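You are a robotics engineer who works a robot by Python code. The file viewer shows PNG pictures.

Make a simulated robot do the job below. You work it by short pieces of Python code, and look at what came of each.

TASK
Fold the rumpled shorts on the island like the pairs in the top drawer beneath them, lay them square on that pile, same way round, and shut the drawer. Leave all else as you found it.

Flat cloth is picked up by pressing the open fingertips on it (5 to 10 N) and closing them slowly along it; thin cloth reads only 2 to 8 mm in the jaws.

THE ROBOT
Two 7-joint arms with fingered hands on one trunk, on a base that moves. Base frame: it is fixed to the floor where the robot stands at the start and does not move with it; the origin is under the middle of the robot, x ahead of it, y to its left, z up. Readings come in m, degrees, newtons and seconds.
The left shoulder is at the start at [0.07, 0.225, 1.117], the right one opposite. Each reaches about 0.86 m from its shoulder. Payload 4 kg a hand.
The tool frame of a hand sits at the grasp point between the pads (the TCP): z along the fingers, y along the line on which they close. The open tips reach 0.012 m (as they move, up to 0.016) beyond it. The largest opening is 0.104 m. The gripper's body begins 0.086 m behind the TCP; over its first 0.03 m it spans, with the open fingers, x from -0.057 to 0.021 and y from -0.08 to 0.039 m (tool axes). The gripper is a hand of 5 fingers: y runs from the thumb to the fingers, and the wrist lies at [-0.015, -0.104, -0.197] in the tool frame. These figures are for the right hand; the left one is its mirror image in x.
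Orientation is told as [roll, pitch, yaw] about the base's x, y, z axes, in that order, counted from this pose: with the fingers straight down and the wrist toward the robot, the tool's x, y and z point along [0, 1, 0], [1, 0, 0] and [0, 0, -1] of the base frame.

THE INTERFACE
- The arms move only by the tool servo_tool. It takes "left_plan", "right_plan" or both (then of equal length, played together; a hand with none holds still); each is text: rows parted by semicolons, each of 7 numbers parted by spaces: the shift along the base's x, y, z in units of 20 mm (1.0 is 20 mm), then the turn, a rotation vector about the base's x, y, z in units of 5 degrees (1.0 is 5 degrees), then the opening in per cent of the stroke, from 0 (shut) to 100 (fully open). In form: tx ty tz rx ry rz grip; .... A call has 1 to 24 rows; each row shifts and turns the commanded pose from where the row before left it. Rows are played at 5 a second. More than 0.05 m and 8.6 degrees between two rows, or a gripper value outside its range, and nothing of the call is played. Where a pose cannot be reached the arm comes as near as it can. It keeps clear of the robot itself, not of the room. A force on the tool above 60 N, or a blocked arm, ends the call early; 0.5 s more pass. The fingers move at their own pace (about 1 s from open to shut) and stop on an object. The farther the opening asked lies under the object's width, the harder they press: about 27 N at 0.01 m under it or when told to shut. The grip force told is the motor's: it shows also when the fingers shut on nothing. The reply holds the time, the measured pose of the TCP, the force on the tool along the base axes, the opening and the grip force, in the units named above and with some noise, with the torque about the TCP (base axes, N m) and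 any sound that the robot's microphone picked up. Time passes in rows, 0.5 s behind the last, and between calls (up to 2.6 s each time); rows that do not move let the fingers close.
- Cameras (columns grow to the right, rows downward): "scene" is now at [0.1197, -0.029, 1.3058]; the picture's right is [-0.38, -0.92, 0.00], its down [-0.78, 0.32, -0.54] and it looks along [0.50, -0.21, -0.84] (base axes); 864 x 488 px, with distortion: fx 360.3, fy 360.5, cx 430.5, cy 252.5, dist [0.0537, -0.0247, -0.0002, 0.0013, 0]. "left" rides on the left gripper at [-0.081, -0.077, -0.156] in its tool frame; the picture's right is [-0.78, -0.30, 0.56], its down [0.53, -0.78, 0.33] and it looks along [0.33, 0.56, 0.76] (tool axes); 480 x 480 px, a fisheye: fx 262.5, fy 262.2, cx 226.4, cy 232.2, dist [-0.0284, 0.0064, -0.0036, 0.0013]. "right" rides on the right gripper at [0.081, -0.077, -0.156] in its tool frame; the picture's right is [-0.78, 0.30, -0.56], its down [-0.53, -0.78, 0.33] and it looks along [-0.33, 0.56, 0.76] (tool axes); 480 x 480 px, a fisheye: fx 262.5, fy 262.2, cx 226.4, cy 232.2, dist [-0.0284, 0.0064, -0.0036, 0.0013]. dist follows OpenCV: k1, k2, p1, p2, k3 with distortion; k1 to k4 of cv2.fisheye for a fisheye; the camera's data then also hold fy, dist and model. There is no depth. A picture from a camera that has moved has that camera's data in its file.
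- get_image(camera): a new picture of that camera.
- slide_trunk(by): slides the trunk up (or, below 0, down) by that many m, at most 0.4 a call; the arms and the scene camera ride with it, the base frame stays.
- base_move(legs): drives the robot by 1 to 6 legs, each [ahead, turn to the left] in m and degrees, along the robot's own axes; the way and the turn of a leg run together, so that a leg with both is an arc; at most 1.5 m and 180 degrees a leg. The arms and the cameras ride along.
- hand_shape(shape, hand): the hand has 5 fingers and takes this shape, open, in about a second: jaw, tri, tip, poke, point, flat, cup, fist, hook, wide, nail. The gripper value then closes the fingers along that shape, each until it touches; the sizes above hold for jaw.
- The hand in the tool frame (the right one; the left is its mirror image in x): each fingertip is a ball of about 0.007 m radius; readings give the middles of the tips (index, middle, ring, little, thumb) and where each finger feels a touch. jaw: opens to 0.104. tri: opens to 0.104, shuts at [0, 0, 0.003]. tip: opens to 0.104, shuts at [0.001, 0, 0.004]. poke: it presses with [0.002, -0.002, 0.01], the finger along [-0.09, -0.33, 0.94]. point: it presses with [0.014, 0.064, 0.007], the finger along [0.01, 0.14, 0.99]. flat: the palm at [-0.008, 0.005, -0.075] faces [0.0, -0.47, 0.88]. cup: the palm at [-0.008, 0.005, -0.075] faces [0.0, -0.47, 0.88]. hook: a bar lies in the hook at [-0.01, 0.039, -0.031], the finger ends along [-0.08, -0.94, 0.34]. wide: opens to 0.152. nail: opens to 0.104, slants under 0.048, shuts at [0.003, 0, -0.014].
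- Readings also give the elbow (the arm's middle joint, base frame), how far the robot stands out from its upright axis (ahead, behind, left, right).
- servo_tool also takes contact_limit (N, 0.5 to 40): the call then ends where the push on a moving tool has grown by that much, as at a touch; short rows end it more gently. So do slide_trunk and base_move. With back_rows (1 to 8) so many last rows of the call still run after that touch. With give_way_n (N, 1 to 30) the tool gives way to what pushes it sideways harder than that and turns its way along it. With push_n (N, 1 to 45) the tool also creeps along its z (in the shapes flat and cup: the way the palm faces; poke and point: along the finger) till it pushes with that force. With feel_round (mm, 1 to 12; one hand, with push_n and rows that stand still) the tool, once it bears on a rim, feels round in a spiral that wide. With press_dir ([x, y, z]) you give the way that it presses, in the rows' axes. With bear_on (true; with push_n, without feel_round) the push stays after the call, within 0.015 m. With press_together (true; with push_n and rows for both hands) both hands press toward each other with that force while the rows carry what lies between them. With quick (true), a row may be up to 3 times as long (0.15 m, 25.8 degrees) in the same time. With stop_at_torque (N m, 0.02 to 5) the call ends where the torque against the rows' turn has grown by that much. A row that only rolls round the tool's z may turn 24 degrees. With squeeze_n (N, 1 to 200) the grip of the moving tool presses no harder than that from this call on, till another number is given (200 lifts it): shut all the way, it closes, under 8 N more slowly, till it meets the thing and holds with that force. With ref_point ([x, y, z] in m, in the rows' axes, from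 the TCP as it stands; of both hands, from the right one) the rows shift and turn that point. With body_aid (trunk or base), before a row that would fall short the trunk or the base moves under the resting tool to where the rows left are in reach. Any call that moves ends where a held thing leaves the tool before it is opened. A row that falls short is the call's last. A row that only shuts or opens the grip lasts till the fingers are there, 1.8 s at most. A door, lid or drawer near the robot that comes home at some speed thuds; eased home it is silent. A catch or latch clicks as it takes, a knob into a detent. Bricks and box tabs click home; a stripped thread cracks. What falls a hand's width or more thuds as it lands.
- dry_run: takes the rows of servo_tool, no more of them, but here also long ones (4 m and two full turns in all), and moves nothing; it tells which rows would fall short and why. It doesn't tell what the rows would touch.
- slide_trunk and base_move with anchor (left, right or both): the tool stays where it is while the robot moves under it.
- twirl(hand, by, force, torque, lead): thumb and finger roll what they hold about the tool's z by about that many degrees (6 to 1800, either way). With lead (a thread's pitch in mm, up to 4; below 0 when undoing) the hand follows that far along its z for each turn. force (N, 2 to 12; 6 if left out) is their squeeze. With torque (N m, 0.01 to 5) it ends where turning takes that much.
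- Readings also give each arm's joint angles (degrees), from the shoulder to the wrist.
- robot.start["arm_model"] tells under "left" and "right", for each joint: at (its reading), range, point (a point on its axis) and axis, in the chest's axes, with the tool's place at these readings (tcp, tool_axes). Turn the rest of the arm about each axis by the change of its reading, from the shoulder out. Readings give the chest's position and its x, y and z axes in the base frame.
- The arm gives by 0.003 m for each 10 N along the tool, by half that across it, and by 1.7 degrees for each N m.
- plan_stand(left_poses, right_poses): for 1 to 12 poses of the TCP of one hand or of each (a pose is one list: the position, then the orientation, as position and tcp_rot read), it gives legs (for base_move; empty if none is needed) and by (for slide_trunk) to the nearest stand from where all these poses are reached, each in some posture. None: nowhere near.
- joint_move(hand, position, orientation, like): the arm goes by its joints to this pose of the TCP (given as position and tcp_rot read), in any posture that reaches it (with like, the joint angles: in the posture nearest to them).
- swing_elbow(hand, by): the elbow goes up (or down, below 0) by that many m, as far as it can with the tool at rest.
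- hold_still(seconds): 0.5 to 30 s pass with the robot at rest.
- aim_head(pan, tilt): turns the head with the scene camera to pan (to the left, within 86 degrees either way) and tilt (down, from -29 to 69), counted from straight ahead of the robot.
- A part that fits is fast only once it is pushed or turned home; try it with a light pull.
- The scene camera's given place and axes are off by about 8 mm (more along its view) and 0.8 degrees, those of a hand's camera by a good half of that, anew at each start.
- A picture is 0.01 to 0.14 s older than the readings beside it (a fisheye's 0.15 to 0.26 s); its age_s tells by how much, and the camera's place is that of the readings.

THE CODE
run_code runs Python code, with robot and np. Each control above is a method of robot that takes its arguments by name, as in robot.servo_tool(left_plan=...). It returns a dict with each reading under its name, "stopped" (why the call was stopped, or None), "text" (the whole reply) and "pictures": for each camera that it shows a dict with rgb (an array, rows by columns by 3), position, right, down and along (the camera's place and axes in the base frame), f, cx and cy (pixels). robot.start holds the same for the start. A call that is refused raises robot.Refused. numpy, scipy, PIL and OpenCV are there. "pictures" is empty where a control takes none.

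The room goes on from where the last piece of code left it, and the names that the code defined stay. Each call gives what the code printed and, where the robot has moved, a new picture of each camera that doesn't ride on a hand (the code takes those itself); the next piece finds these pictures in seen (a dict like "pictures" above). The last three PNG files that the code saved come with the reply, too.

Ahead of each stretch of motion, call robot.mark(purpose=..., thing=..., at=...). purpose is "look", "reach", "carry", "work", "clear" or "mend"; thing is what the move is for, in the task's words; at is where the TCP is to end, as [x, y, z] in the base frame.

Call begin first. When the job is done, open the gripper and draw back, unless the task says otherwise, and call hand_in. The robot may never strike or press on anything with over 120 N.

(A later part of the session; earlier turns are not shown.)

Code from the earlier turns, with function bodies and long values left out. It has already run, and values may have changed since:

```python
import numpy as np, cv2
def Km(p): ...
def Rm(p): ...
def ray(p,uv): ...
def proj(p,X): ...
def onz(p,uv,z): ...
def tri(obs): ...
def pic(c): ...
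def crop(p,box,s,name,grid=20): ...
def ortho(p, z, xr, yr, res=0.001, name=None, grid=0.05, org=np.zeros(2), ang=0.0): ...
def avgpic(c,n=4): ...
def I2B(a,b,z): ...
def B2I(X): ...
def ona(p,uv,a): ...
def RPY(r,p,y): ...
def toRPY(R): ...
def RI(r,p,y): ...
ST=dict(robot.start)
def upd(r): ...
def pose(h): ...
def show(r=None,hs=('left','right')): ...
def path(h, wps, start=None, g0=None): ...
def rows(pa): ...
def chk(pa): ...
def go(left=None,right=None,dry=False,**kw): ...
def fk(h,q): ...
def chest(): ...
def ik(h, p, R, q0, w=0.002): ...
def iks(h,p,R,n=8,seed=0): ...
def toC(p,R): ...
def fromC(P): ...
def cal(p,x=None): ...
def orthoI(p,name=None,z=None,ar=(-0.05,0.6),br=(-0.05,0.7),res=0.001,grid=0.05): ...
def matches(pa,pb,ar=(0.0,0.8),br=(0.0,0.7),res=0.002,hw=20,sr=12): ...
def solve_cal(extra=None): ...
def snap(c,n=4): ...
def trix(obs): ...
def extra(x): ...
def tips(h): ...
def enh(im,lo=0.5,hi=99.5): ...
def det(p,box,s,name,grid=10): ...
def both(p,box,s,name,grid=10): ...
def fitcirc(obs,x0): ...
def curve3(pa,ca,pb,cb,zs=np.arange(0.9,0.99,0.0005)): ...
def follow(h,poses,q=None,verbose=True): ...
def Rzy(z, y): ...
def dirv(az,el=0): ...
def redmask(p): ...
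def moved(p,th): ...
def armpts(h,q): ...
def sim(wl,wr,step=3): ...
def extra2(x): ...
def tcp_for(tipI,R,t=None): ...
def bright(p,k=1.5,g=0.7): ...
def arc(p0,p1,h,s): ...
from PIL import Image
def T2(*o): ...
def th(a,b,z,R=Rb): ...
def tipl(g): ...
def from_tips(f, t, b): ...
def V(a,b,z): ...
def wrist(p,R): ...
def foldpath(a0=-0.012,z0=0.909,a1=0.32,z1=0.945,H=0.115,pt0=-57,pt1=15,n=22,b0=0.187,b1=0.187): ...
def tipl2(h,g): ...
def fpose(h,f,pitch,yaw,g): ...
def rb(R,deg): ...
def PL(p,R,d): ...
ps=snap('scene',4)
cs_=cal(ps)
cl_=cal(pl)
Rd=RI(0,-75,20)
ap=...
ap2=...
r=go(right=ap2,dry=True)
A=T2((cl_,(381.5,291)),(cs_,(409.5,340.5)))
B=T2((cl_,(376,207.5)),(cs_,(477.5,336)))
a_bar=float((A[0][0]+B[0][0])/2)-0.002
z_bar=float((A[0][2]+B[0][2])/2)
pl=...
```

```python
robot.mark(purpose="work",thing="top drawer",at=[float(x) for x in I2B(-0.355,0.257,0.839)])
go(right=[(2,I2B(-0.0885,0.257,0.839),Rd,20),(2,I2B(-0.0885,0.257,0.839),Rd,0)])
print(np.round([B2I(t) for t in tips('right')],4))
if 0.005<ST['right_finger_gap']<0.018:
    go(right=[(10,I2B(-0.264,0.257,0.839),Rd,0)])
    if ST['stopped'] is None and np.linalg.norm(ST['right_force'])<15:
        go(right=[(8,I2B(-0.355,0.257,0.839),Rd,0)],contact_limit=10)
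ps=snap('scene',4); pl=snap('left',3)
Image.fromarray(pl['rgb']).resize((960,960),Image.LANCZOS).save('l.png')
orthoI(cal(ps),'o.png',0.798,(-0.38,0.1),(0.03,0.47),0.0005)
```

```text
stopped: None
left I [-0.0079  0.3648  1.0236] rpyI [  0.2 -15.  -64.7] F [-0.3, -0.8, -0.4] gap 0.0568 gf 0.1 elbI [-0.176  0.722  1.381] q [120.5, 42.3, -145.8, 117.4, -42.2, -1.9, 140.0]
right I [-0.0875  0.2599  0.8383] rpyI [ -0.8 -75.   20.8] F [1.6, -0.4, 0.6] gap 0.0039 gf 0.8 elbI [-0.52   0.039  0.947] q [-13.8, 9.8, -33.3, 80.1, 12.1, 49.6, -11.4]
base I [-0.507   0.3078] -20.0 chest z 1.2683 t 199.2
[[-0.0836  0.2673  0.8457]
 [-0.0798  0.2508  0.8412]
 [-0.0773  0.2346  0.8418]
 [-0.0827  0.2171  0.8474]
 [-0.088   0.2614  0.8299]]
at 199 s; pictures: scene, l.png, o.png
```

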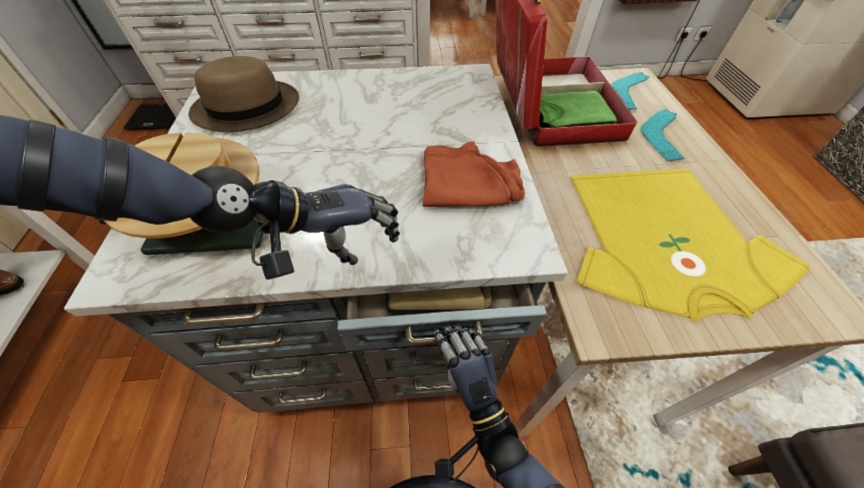

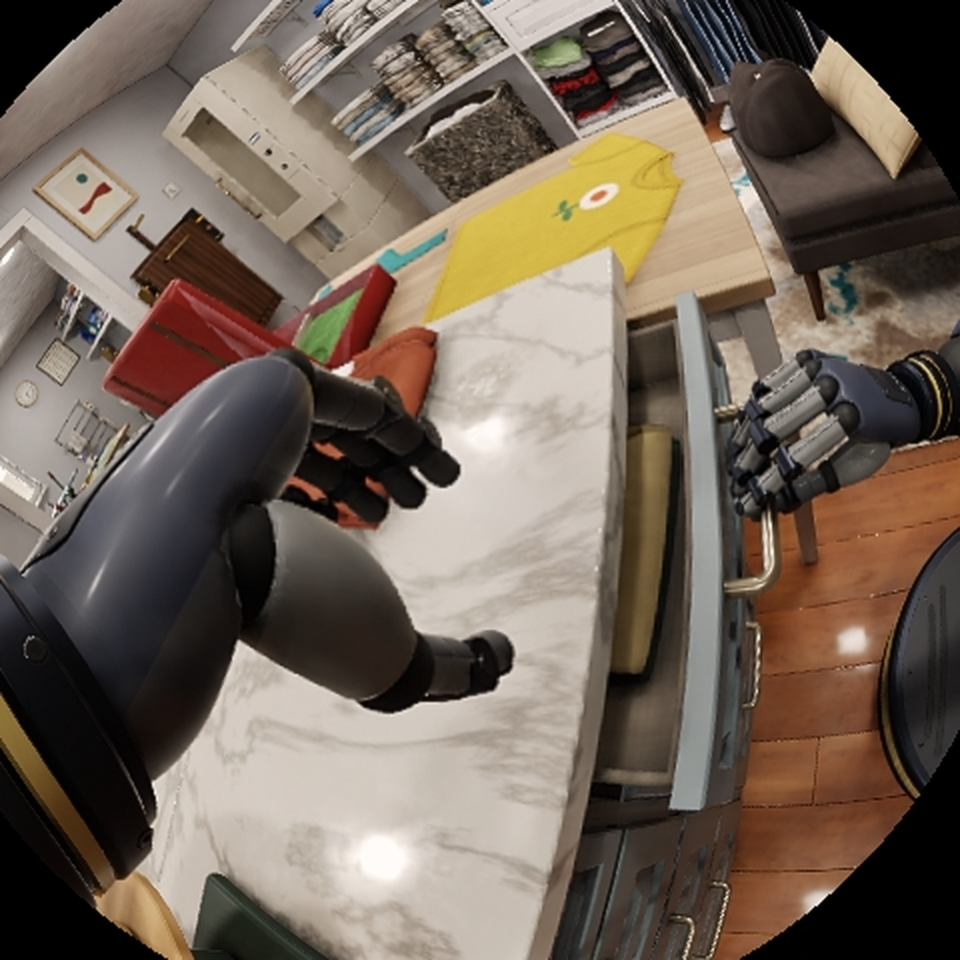

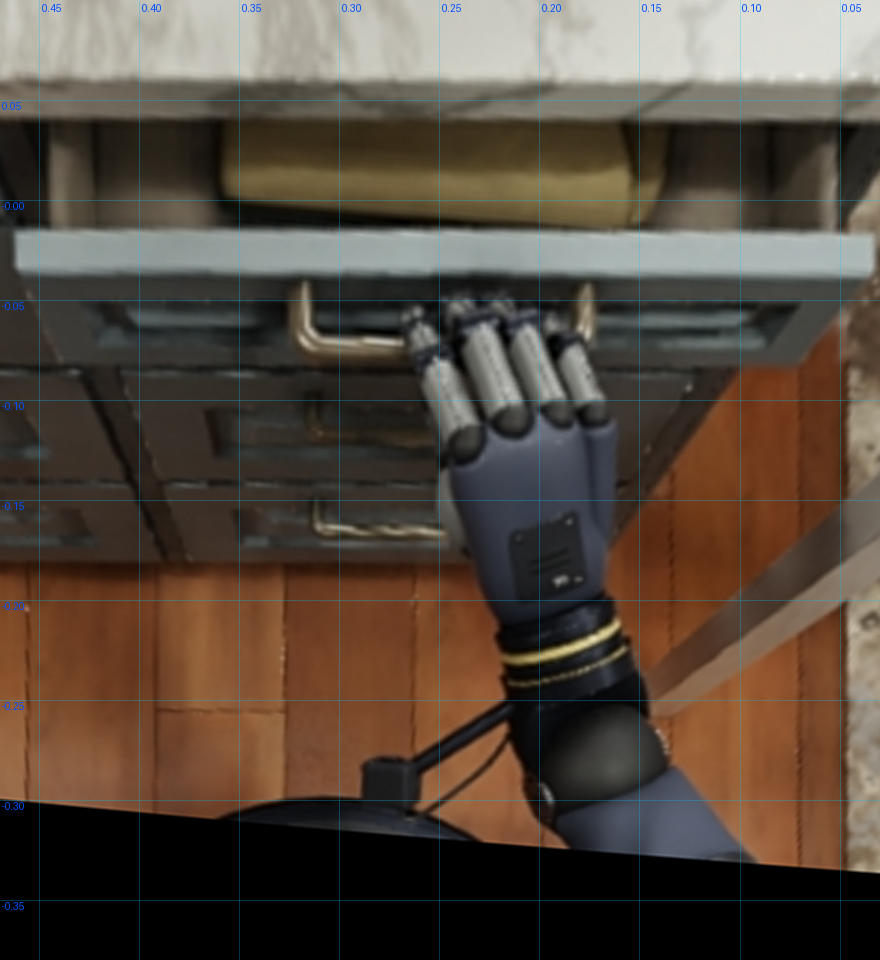

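```python
go(right=[(10,I2B(-0.264,0.258,0.839),Rd,0)])
if ST['stopped'] is None and np.linalg.norm(ST['right_force'])<15:
    go(right=[(8,I2B(-0.355,0.258,0.839),Rd,0)],contact_limit=10)
ps=snap('scene',4); pl=snap('left',3)
Image.fromarray(pl['rgb']).resize((960,960),Image.LANCZOS).save('l.png')
orthoI(cal(ps),'o.png',0.798,(-0.38,0.1),(0.03,0.47),0.0005)
```

```text
stopped: None
left I [-0.0074  0.3661  1.0239] rpyI [  0.2 -15.  -64.6] F [0.0, 0.5, -0.6] gap 0.0568 gf 0.1 elbI [-0.177  0.724  1.381] q [120.6, 42.3, -145.8, 117.4, -42.2, -1.8, 140.0]
right I [-0.2634  0.2589  0.8365] rpyI [ -0.4 -75.   20.3] F [0.3, 1.4, -8.0] gap 0.0 gf 27.0 elbI [-0.638  0.02   1.   ] q [-35.8, 14.9, -35.3, 87.6, 8.3, 63.9, -17.4]
base I [-0.507   0.3078] -20.0 chest z 1.2674 t 201.7
stopped: stopped in row 4 (right hand): the force on the tool changed by as much as was asked; the commanded pose now lies on the row's line, as far along as the tool got
left I [-0.0072  0.3659  1.0236] rpyI [  0.2 -15.  -64.6] F [0.6, 0.1, 0.5] gap 0.0568 gf 0.1 elbI [-0.178  0.721  1.38 ] q [120.5, 42.3, -145.8, 117.4, -42.2, -1.9, 140.0]
right I [-0.2943  0.2587  0.8351] rpyI [ -0.4 -75.2  20.2] F [2.0, -0.3, 0.4] gap 0.0 gf 27.2 elbI [-0.647  0.02   1.009] q [-38.7, 15.3, -35.9, 86.6, 7.4, 67.8, -18.4]
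base I [-0.5072  0.3078] -20.0 chest z 1.2676 t 203.8
at 204 s; pictures: scene, l.png, o.png
```

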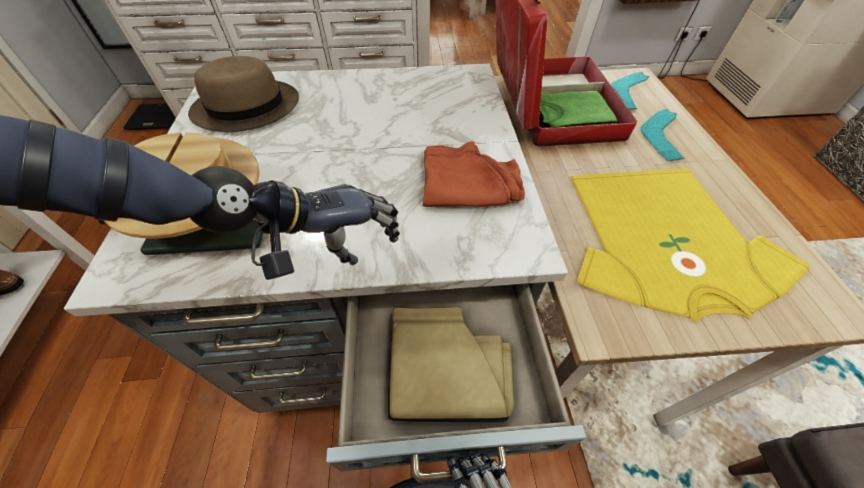

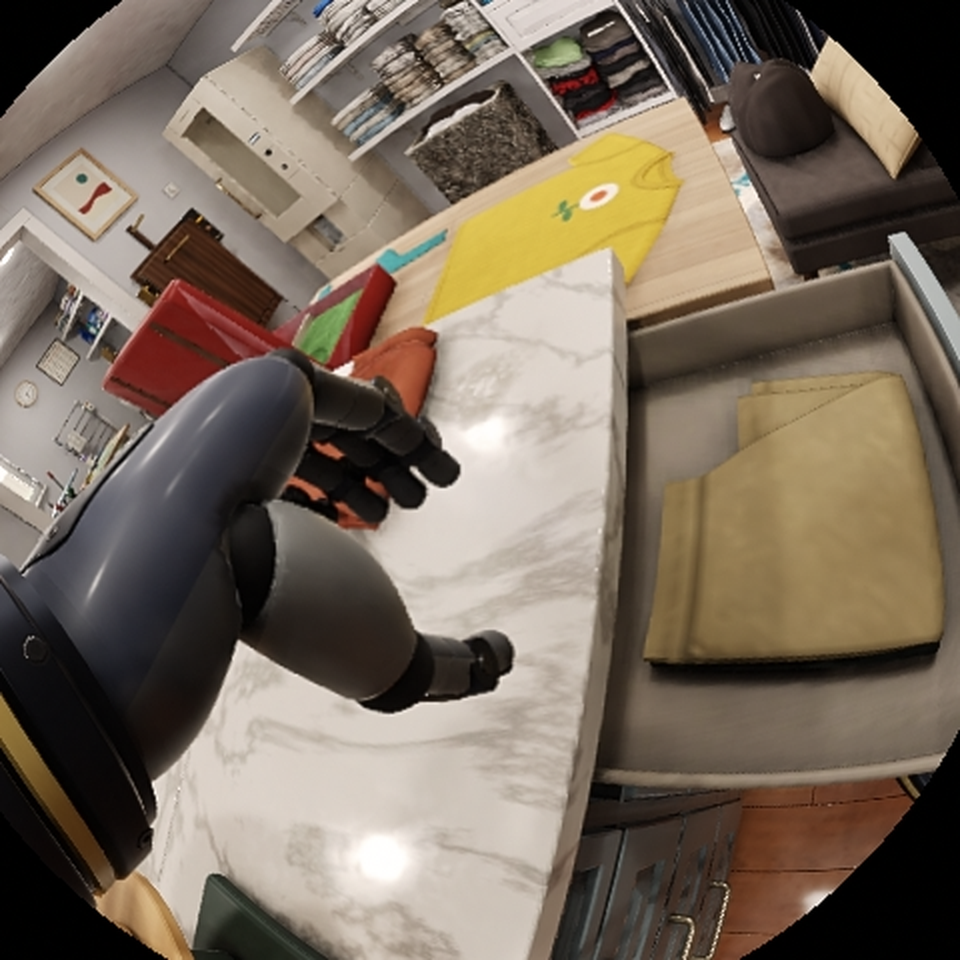

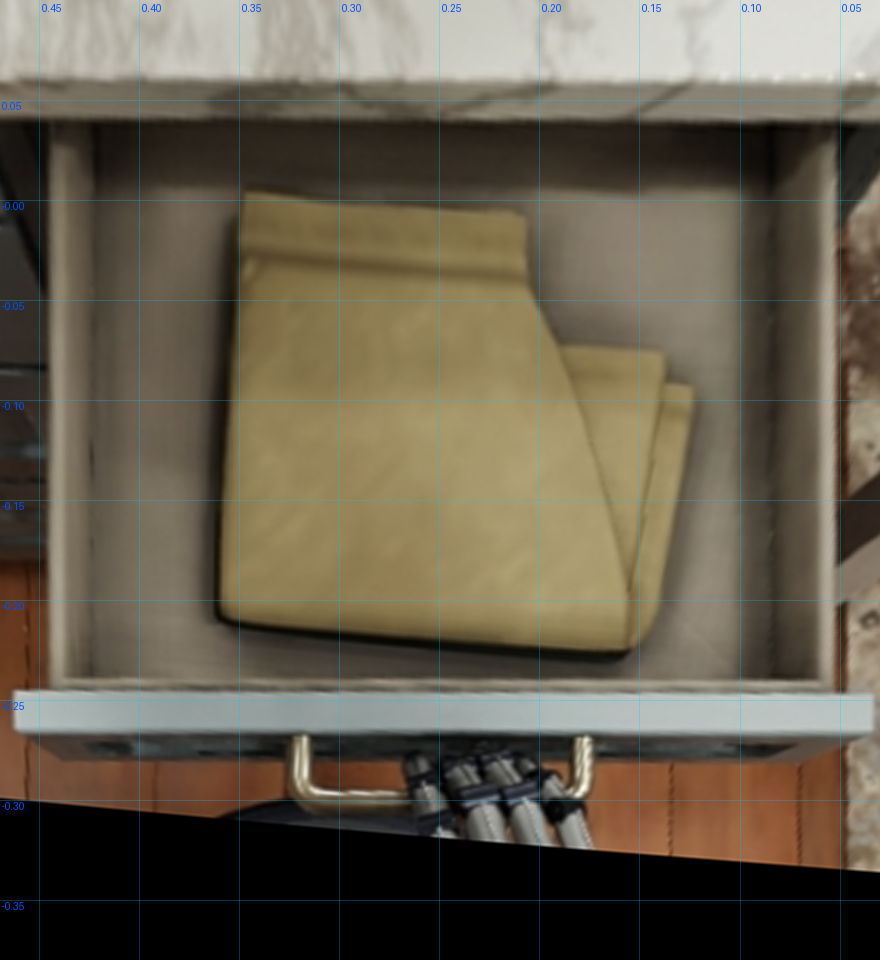

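```python
p,R=pose('right'); pI=B2I(p)
go(right=[(6,I2B(-0.35,pI[1],pI[2]),R,0)],contact_limit=10)
print(ST['right_force'],ST['right_ft_torque'])
ps=snap('scene',4); pl=snap('left',3)
Image.fromarray(pl['rgb']).resize((960,960),Image.LANCZOS).save('l.png')
orthoI(cal(ps),'o.png',0.798,(-0.38,0.1),(0.03,0.47),0.0005)
```

```text
stopped: stopped in row 2 (right hand): the force on the tool changed by as much as was asked; the commanded pose now lies on the row's line, as far along as the tool got
left I [-0.007   0.3658  1.0234] rpyI [  0.2 -15.  -64.6] F [0.0, -0.8, 0.3] gap 0.0568 gf 0.0 elbI [-0.178  0.721  1.38 ] q [120.5, 42.3, -145.8, 117.4, -42.2, -1.9, 140.0]
right I [-0.2942  0.2584  0.835 ] rpyI [ -1.1 -75.2  20.8] F [4.1, -1.2, 0.4] gap 0.0 gf 26.8 elbI [-0.647  0.02   1.009] q [-38.8, 15.3, -35.8, 86.7, 7.3, 67.8, -18.5]
base I [-0.5072  0.3078] -20.0 chest z 1.2675 t 204.9
[4.1, -1.2, 0.4] [-0.04, 0.0, 0.01]
at 205 s; pictures: scene, l.png, o.png
```

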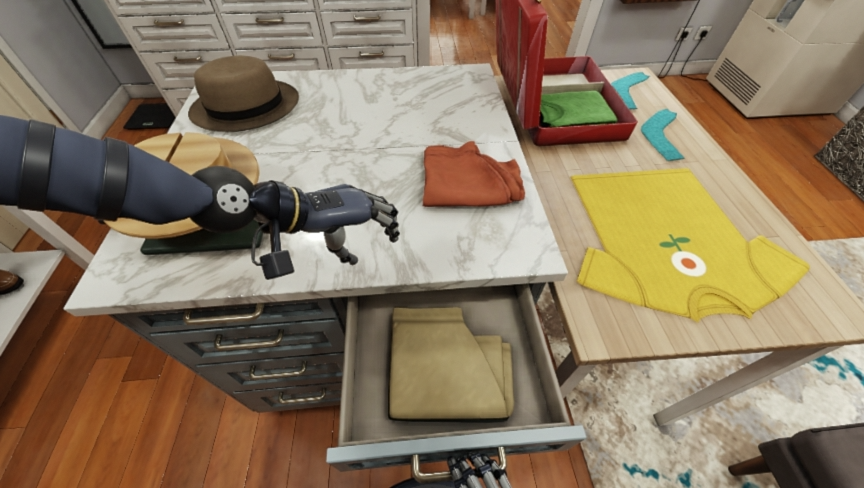

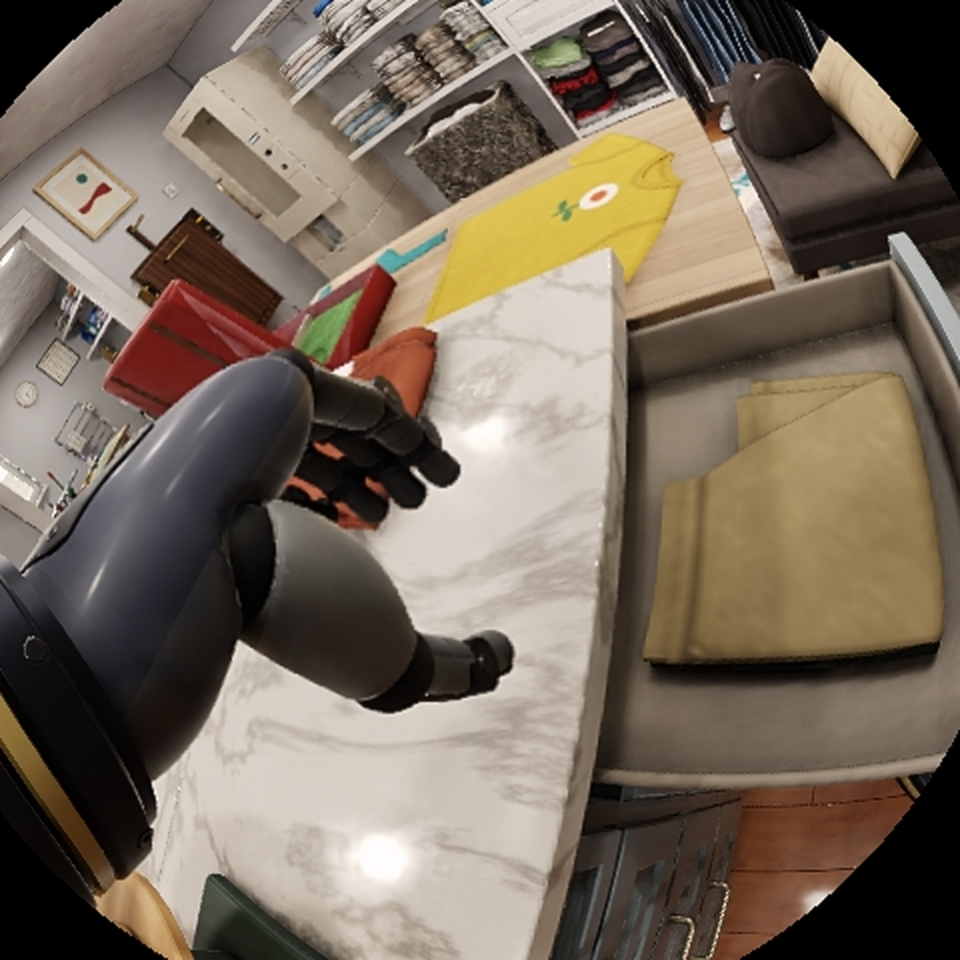

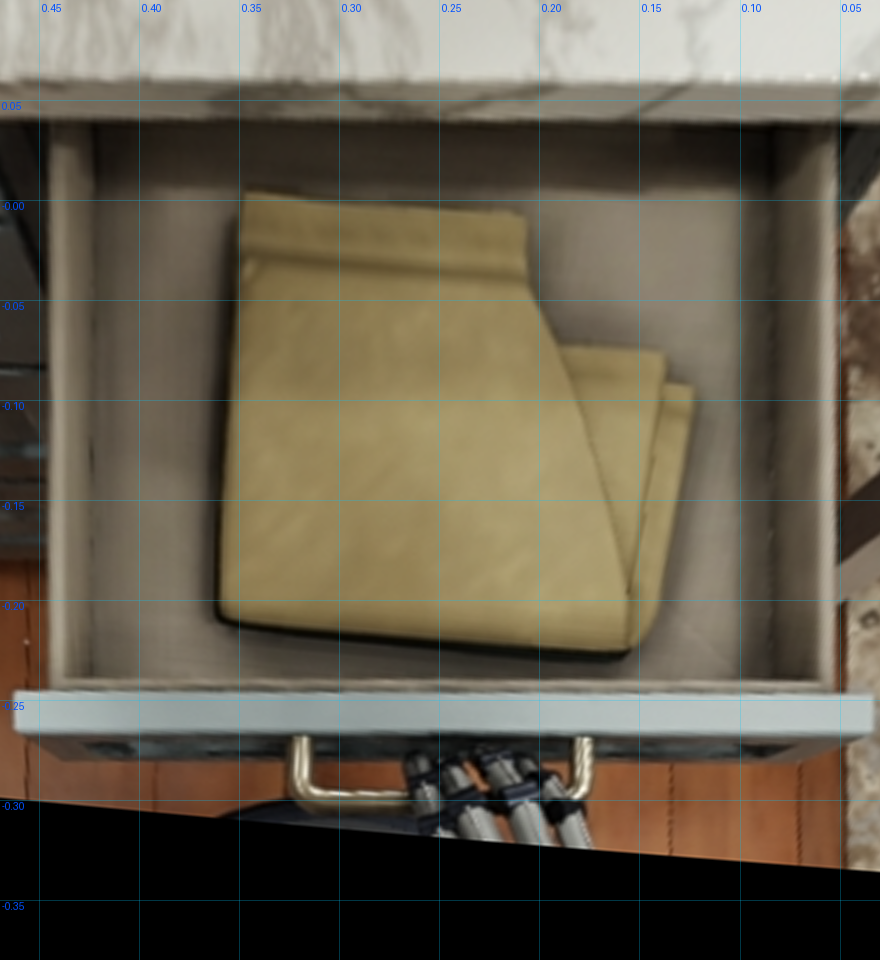

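```python
ps=snap('scene',8); pl=snap('left',8); cs_,cl_=cal(ps),cal(pl)
PILE_S2,PILE_L2=ps,pl
crop(ps,(330,280,590,470),5,'cs.png',10)
crop(pl,(290,110,480,400),4,'cl.png',10)
print(np.round(B2I(np.array(cs_['position'])),3),np.round(B2I(np.array(cl_['position'])),3))
```

```text
[-0.369  0.303  1.471] [-0.125  0.432  1.147]
at 205 s; pictures: cs.png, cl.png
```

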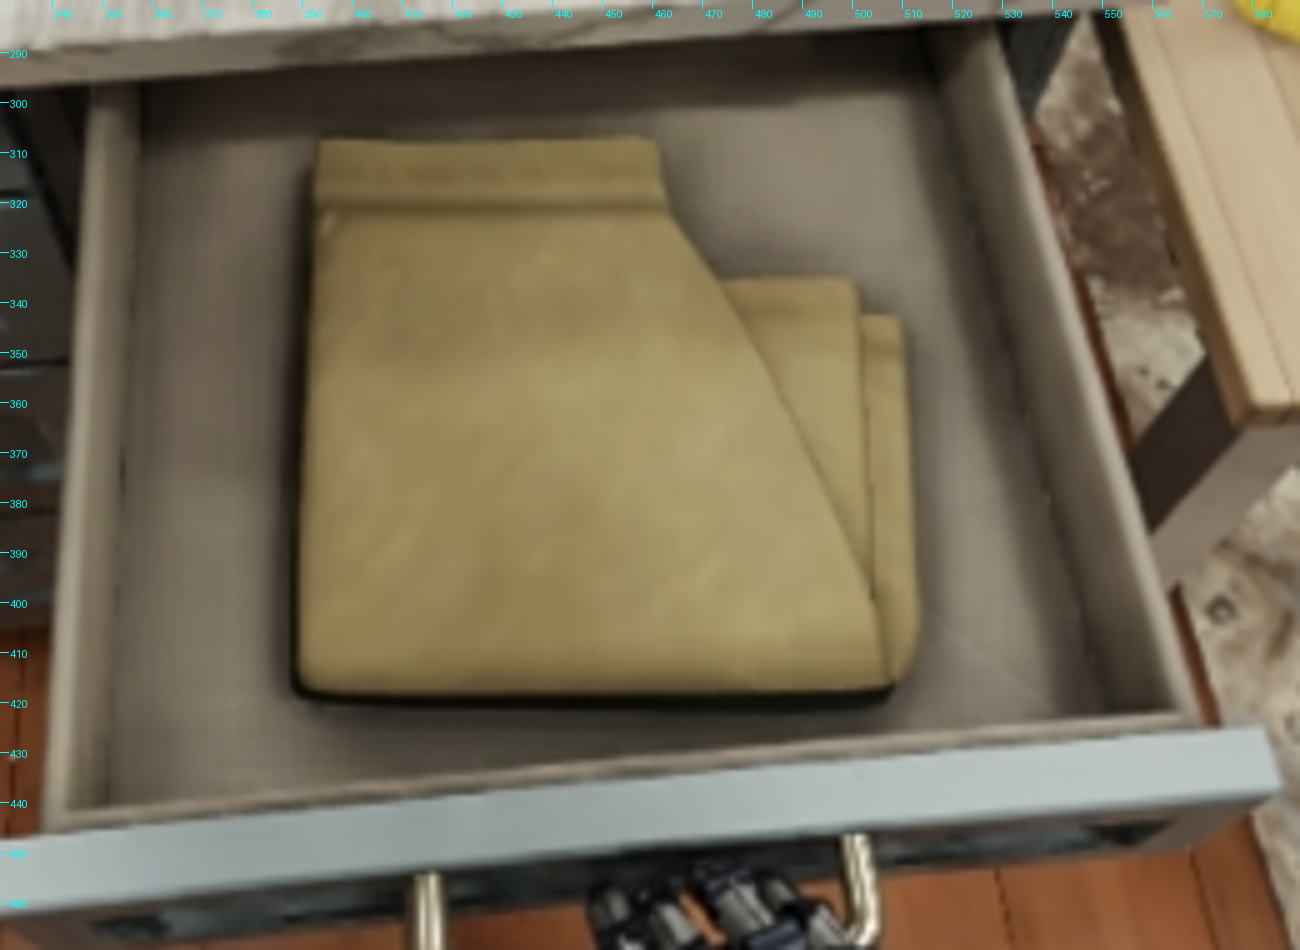

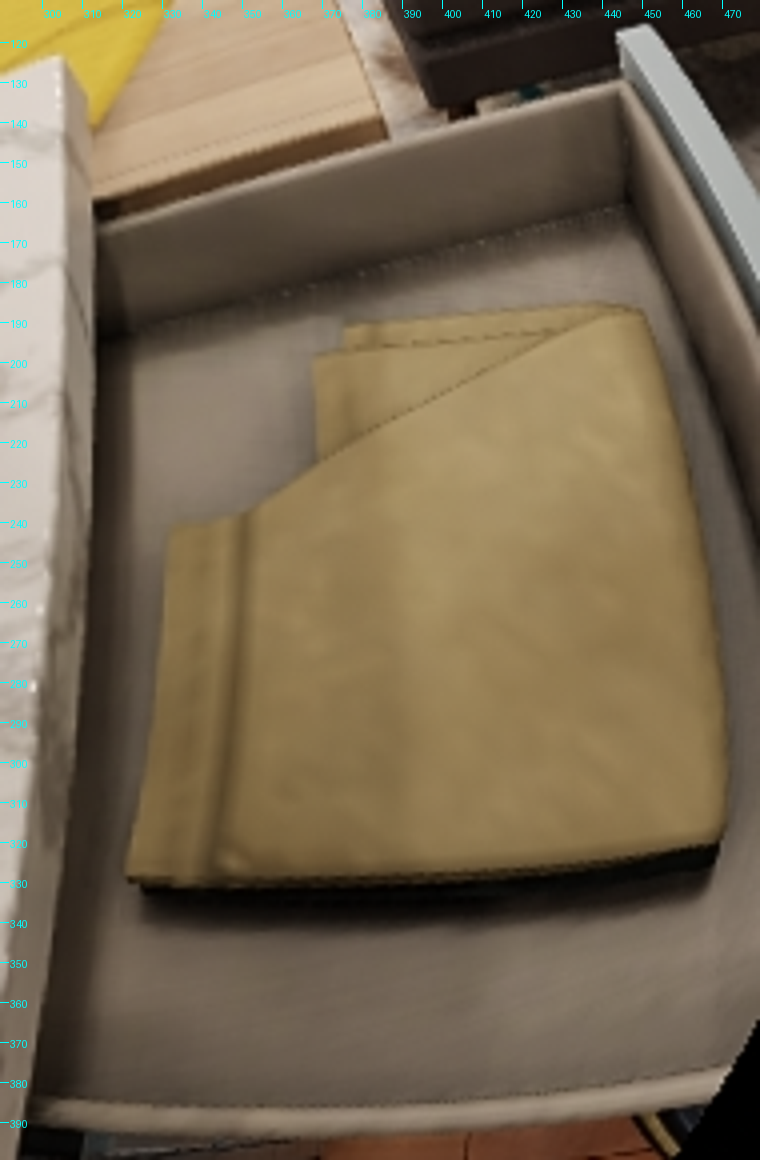

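```python
pts={'waist L':((393.3,307.5),(321,328.5)),'waist R':((460.5,307.3),(332,240.7)),'fold L':((389.5,416.5),(470.5,318.5)),'fold R':((507,416.5),(450.5,187.5)),
'hem1':((500.3,335.3),(367.7,198)),'hem2':((509.5,342.7),(375.3,190.3)),
'inner rim FR':((565.5,422),(444.5,131.5)),'floor FR':((551,428),(446.3,160.7)),'panel FR inner':((582,425.3),(443.5,118))}
for k,(s_,l_) in pts.items(): print(k,T2((cs_,s_),(cl_,l_)))
```

```text
waist L (array([0.0026, 0.3487, 0.7996]), ([array([-0.2,  0.3]), array([-0.4, -0.3])],))
waist R (array([-0.0093,  0.2081,  0.8005]), ([array([-0. ,  0.1]), array([-0.2, -0.1])],))
fold L (array([-0.2087,  0.36  ,  0.8024]), ([array([-0.3,  0.2]), array([-0.2, -0.3])],))
fold R (array([-0.2256,  0.1583,  0.8007]), ([array([-0.2,  0.3]), array([-0.3, -0.2])],))
hem1 (array([-0.0773,  0.138 ,  0.7991]), ([array([-0.1,  0.2]), array([-0.2, -0.1])],))
hem2 (array([-0.0929,  0.1226,  0.7959]), ([array([-0.1,  0.3]), array([-0.3, -0.1])],))
inner rim FR (array([-0.2497,  0.0764,  0.8426]), ([array([-0.1,  0.3]), array([-0.3, -0.1])],))
floor FR (array([-0.2455,  0.0825,  0.7813]), ([array([-0.2,  0.4]), array([-0.3, -0.2])],))
panel FR inner (array([-0.2584,  0.0569,  0.8549]), ([array([-0.1,  0.2]), array([-0.2, -0.1])],))
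at 205 s; pictures: none, as the robot has not moved
```

```python
p,R=pose('right'); pI=B2I(p)
rel=[(3,I2B(pI[0]+0.002,pI[1],pI[2]+0.001),R,45),(3,I2B(-0.333,0.245,0.84),Rd,45),(4,I2B(-0.325,0.24,0.925),RI(0,-72,22),45),(5,I2B(-0.16,0.195,0.965),RI(0,-58,28),55)]
r=go(right=rel,dry=True)
FL0=(0.214,0.228); FR0=(0.205,0.112)
pL,RL=fpose('left',FL0+(0.96,),-3,-28,58); pR,RR=fpose('right',FR0+(0.96,),-3,30,58)
print(np.round(B2I(pL),3),np.round(B2I(pR),3))
wl=[(13,pL+V(-0.03,0.01,0.025),RI(0,-10,-30),58),(3,pL,RL,58),(3,pL+V(0,0,-0.045),RL,58)]
r=go(left=wl,dry=True)
seq=[(w[1],w[2]) for w in rel]+[(I2B(0.02,0.14,0.995),RI(0,-33,30)),(pR+V(-0.03,0,0.025),RI(0,-10,30)),(pR,RR),(pR+V(0,0,-0.045),RR)]
follow('right',seq); follow('left',[(w[1],w[2]) for w in wl])
```

```text
{'right': (15, np.float64(0.0505), np.float64(3.0))}
every row is in reach
right fingertips at the last pose, as now bent (base frame): [[0.21, -0.166, 0.97], [0.206, -0.18, 0.963], [0.211, -0.197, 0.966], [0.206, -0.215, 0.974], [0.205, -0.17, 0.965]]
[0.18  0.243 0.962] [0.171 0.096 0.962]
{'left': (19, np.float64(0.0186), np.float64(2.7))}
every row is in reach
left fingertips at the last pose, as now bent (base frame): [[0.568, -0.241, 0.914], [0.579, -0.229, 0.914], [0.591, -0.217, 0.918], [0.603, -0.207, 0.93], [0.52, -0.188, 0.911]]
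[-0.29  0.26  0.84] [-27.  26. -57.  87.  29.  73. -35.] err 0.0 0.0 margin 39 elbow,wrist [[-0.59, -0.04, 0.99], [-0.49, 0.17, 0.79]]
[-0.33  0.24  0.84] [-25.  31. -67.  87.  35.  80. -41.] err 0.0 0.0 margin 35 elbow,wrist [[-0.58, -0.07, 1.0], [-0.53, 0.16, 0.79]]
[-0.33  0.24  0.92] [-22.  44. -77. 112.  45.  72. -55.] err 0.0 0.0 margin 32 elbow,wrist [[-0.56, -0.13, 1.03], [-0.52, 0.14, 0.89]]
[-0.16  0.2   0.96] [ -5.  57. -62. 131.  85.  41. -62.] err 0.0 0.0 margin 13 elbow,wrist [[-0.48, -0.19, 1.07], [-0.35, 0.08, 0.98]]
[0.02 0.14 1.  ] [  88.   57. -121.  120.  155.   31.  -70.] err 0.0 0.0 margin 9 elbow,wrist [[-0.28, -0.2, 1.25], [-0.14, 0.03, 1.1]]
[0.14 0.1  0.99] [ 76.  44. -86.  85.  71. -36.  12.] err 0.0 0.0 margin 59 elbow,wrist [[-0.23, -0.15, 1.21], [0.03, 0.01, 1.16]]
[0.17 0.1  0.96] [ 63.  32. -63.  70.  67. -53.  -3.] err 0.0 0.0 margin 55 elbow,wrist [[-0.2, -0.1, 1.15], [0.08, 0.03, 1.15]]
[0.17 0.1  0.92] [ 57.  29. -58.  66.  63. -51.  -7.] err 0.0 0.0 margin 52 elbow,wrist [[-0.21, -0.09, 1.12], [0.08, 0.03, 1.11]]
[0.15 0.25 0.99] [ 79.  22. -93.  83.  45. -48.  53.] err 0.0 0.0 margin 45 elbow,wrist [[-0.1, 0.61, 1.21], [0.04, 0.33, 1.16]]
[0.18 0.24 0.96] [ 69.  12. -74.  66.  46. -56.  33.] err 0.0 0.0 margin 35 elbow,wrist [[-0.11, 0.55, 1.15], [0.09, 0.31, 1.15]]
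[0.18 0.24 0.92] [ 64.  11. -73.  62.  42. -52.  32.] err 0.0 0.0 margin 34 elbow,wrist [[-0.12, 0.55, 1.13], [0.09, 0.31, 1.11]]
at 205 s; pictures: scene
```

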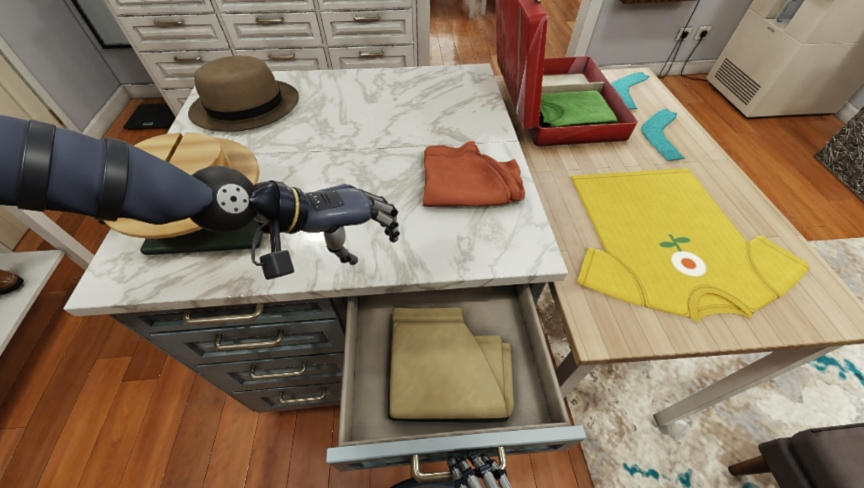

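```python
rel=[(3,I2B(pI[0]+0.002,pI[1],pI[2]+0.001),R,45),(3,I2B(-0.333,0.245,0.84),Rd,45),(4,I2B(-0.325,0.24,0.925),RI(0,-72,22),45),(7,I2B(-0.16,0.195,0.965),RI(0,-58,28),55)]
full=[(1,)+rel[0][1:],(1,)+rel[1][1:],(3,)+rel[2][1:],(5,)+rel[3][1:],(6,I2B(0.02,0.14,0.995),RI(0,-33,30),58),(5,pR+V(-0.03,0,0.025),RI(0,-10,30),58),(2,pR,RR,58)]
r=go(right=full,dry=True)
r=go(right=rel,dry=True)
if 'every row is in reach' in r['text']:
    robot.mark(purpose="clear",thing="top drawer",at=[float(x) for x in rel[-1][1]])
    go(right=rel)
wr=[(8,I2B(0.02,0.14,0.995),RI(0,-33,30),58),(6,pR+V(-0.03,0,0.025),RI(0,-10,30),58),(3,pR,RR,58)]
wl=[(14,pL+V(-0.03,0.01,0.025),RI(0,-10,-30),58),(3,pL,RL,58)]
r=go(left=wl,right=wr,dry=True)
sim(wl,wr)
ps=snap('scene',4)
orthoI(cal(ps),'o.png',0.798,(-0.38,0.1),(0.03,0.47),0.0005)
```

```text
{'right': (23, np.float64(0.0438), np.float64(4.6))}
every row is in reach
right fingertips at the last pose, as now bent (base frame): [[0.505, -0.347, 0.961], [0.498, -0.362, 0.963], [0.506, -0.379, 0.964], [0.511, -0.394, 0.976], [0.498, -0.352, 0.963]]
{'right': (17, np.float64(0.0373), np.float64(2.2))}
every row is in reach
right fingertips at the last pose, as now bent (base frame): [[0.21, -0.165, 0.97], [0.206, -0.18, 0.963], [0.211, -0.197, 0.966], [0.206, -0.215, 0.974], [0.205, -0.17, 0.965]]
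stopped: None
left I [-0.0089  0.3661  1.0225] rpyI [  0.2 -15.  -64.7] F [0.5, -0.4, 0.0] gap 0.0568 gf 0.1 elbI [-0.178  0.721  1.38 ] q [120.5, 42.3, -145.8, 117.4, -42.2, -1.9, 140.0]
right I [-0.1615  0.1946  0.9656] rpyI [  0.7 -57.8  27.6] F [-0.1, 1.1, -0.2] gap 0.0563 gf 0.0 elbI [-0.618 -0.072  1.026] q [-35.6, 31.0, -20.7, 130.5, 21.8, 9.2, -10.7]
base I [-0.507   0.3078] -20.0 chest z 1.2668 t 210.9
{'left': (17, np.float64(0.017), np.float64(2.5)), 'right': (17, np.float64(0.0256), np.float64(3.8))}
every row is in reach
left fingertips at the last pose, as now bent (base frame): [[0.569, -0.242, 0.96], [0.581, -0.229, 0.96], [0.593, -0.218, 0.964], [0.605, -0.207, 0.976], [0.522, -0.189, 0.957]]
right fingertips at the last pose, as now bent (base frame): [[0.534, -0.338, 0.961], [0.539, -0.354, 0.961], [0.544, -0.37, 0.965], [0.549, -0.384, 0.978], [0.467, -0.362, 0.959]]
0  l err 0.000 m 27 r err 0.000 m 13 arms 0.204 hat 0.209 tcp dist 0.236
3  l err 0.000 m 32 r err 0.000 m 12 arms 0.163 hat 0.205 tcp dist 0.201
6  l err 0.000 m 39 r err 0.000 m 17 arms 0.132 hat 0.195 tcp dist 0.175
9  l err 0.000 m 46 r err 0.000 m 6 arms 0.111 hat 0.191 tcp dist 0.16
12  l err 0.000 m 48 r err 0.000 m 0 arms 0.098 hat 0.189 tcp dist 0.16
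15  l err 0.000 m 41 r err 0.000 m 56 arms 0.06 hat 0.195 tcp dist 0.155
17  l err 0.000 m 35 r err 0.000 m 54 arms 0.039 hat 0.204 tcp dist 0.148
at 211 s; pictures: scene, o.png
```

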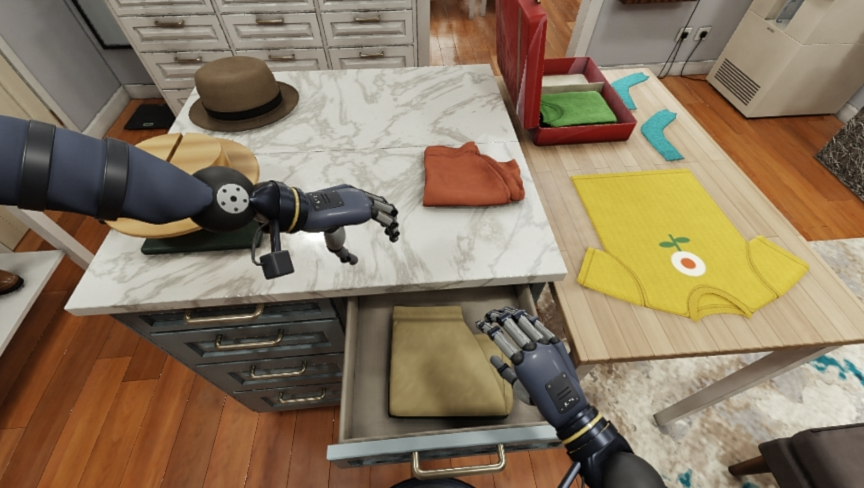

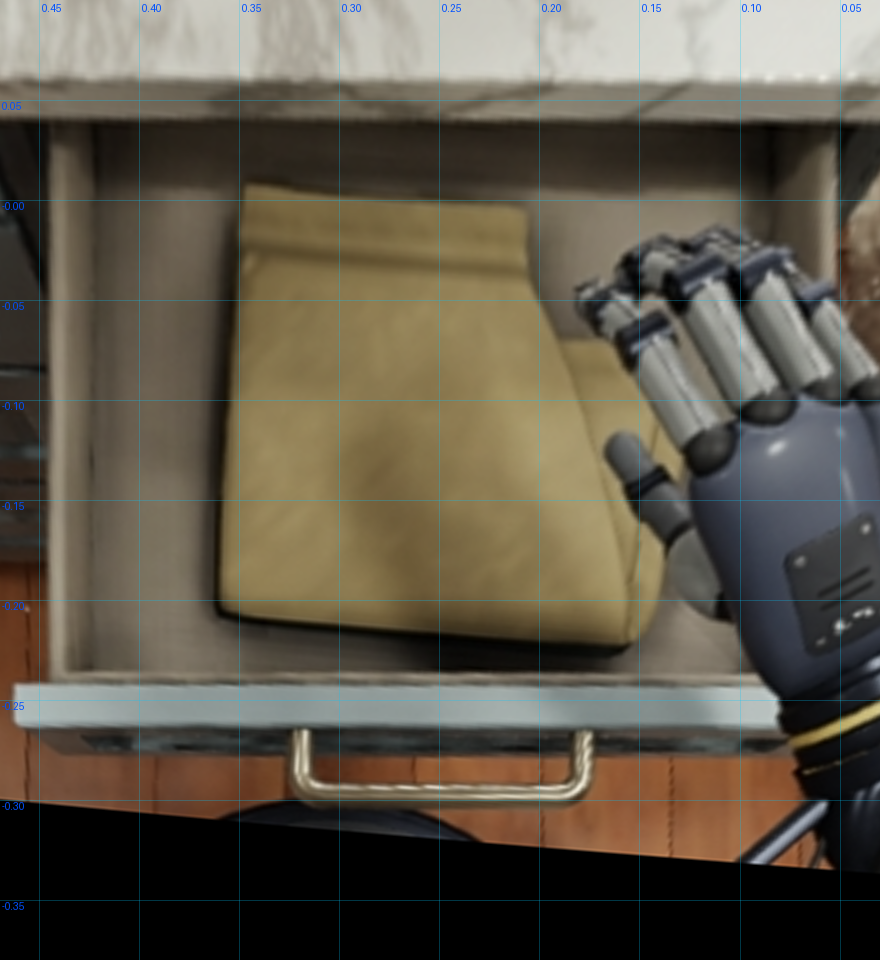

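```python
robot.mark(purpose="reach",thing="shorts",at=[float(x) for x in pR+V(0,0,-0.043)])
go(left=wl,right=wr)
for h in ('left','right'): print(np.round([B2I(t) for t in tips(h)],4))
ps=snap('scene',3); pl=snap('left',3); pr=snap('right',3)
Image.fromarray(np.hstack([pl['rgb'],pr['rgb']])).resize((1600,800),Image.LANCZOS).save('h.png')
crop(ps,(380,100,580,260),6,'cs.png',10)
```

```text
stopped: None
left I [0.1794 0.2424 0.9614] rpyI [ -0.2  -3.3 -28.2] F [-0.3, -1.6, 0.0] gap 0.0603 gf 0.0 elbI [-0.094  0.489  1.33 ] q [103.8, 0.4, -143.0, 65.7, 89.8, -18.7, 56.7]
right I [0.1713 0.0962 0.963 ] rpyI [-0.2 -3.2 30.1] F [-0.5, 0.4, -1.2] gap 0.0598 gf 0.2 elbI [-0.213 -0.052  1.082] q [50.6, 21.3, -33.8, 69.8, 49.0, -66.9, -13.3]
base I [-0.507   0.3078] -20.0 chest z 1.2663 t 214.9
[[0.2101 0.2196 0.9598]
 [0.2172 0.2349 0.9594]
 [0.2242 0.2492 0.9629]
 [0.2349 0.2609 0.9759]
 [0.1457 0.2602 0.9562]]
[[0.2005 0.1209 0.9615]
 [0.2093 0.105  0.9611]
 [0.2176 0.0901 0.9647]
 [0.2268 0.0796 0.9773]
 [0.1374 0.0778 0.9579]]
at 215 s; pictures: scene, h.png, cs.png
```

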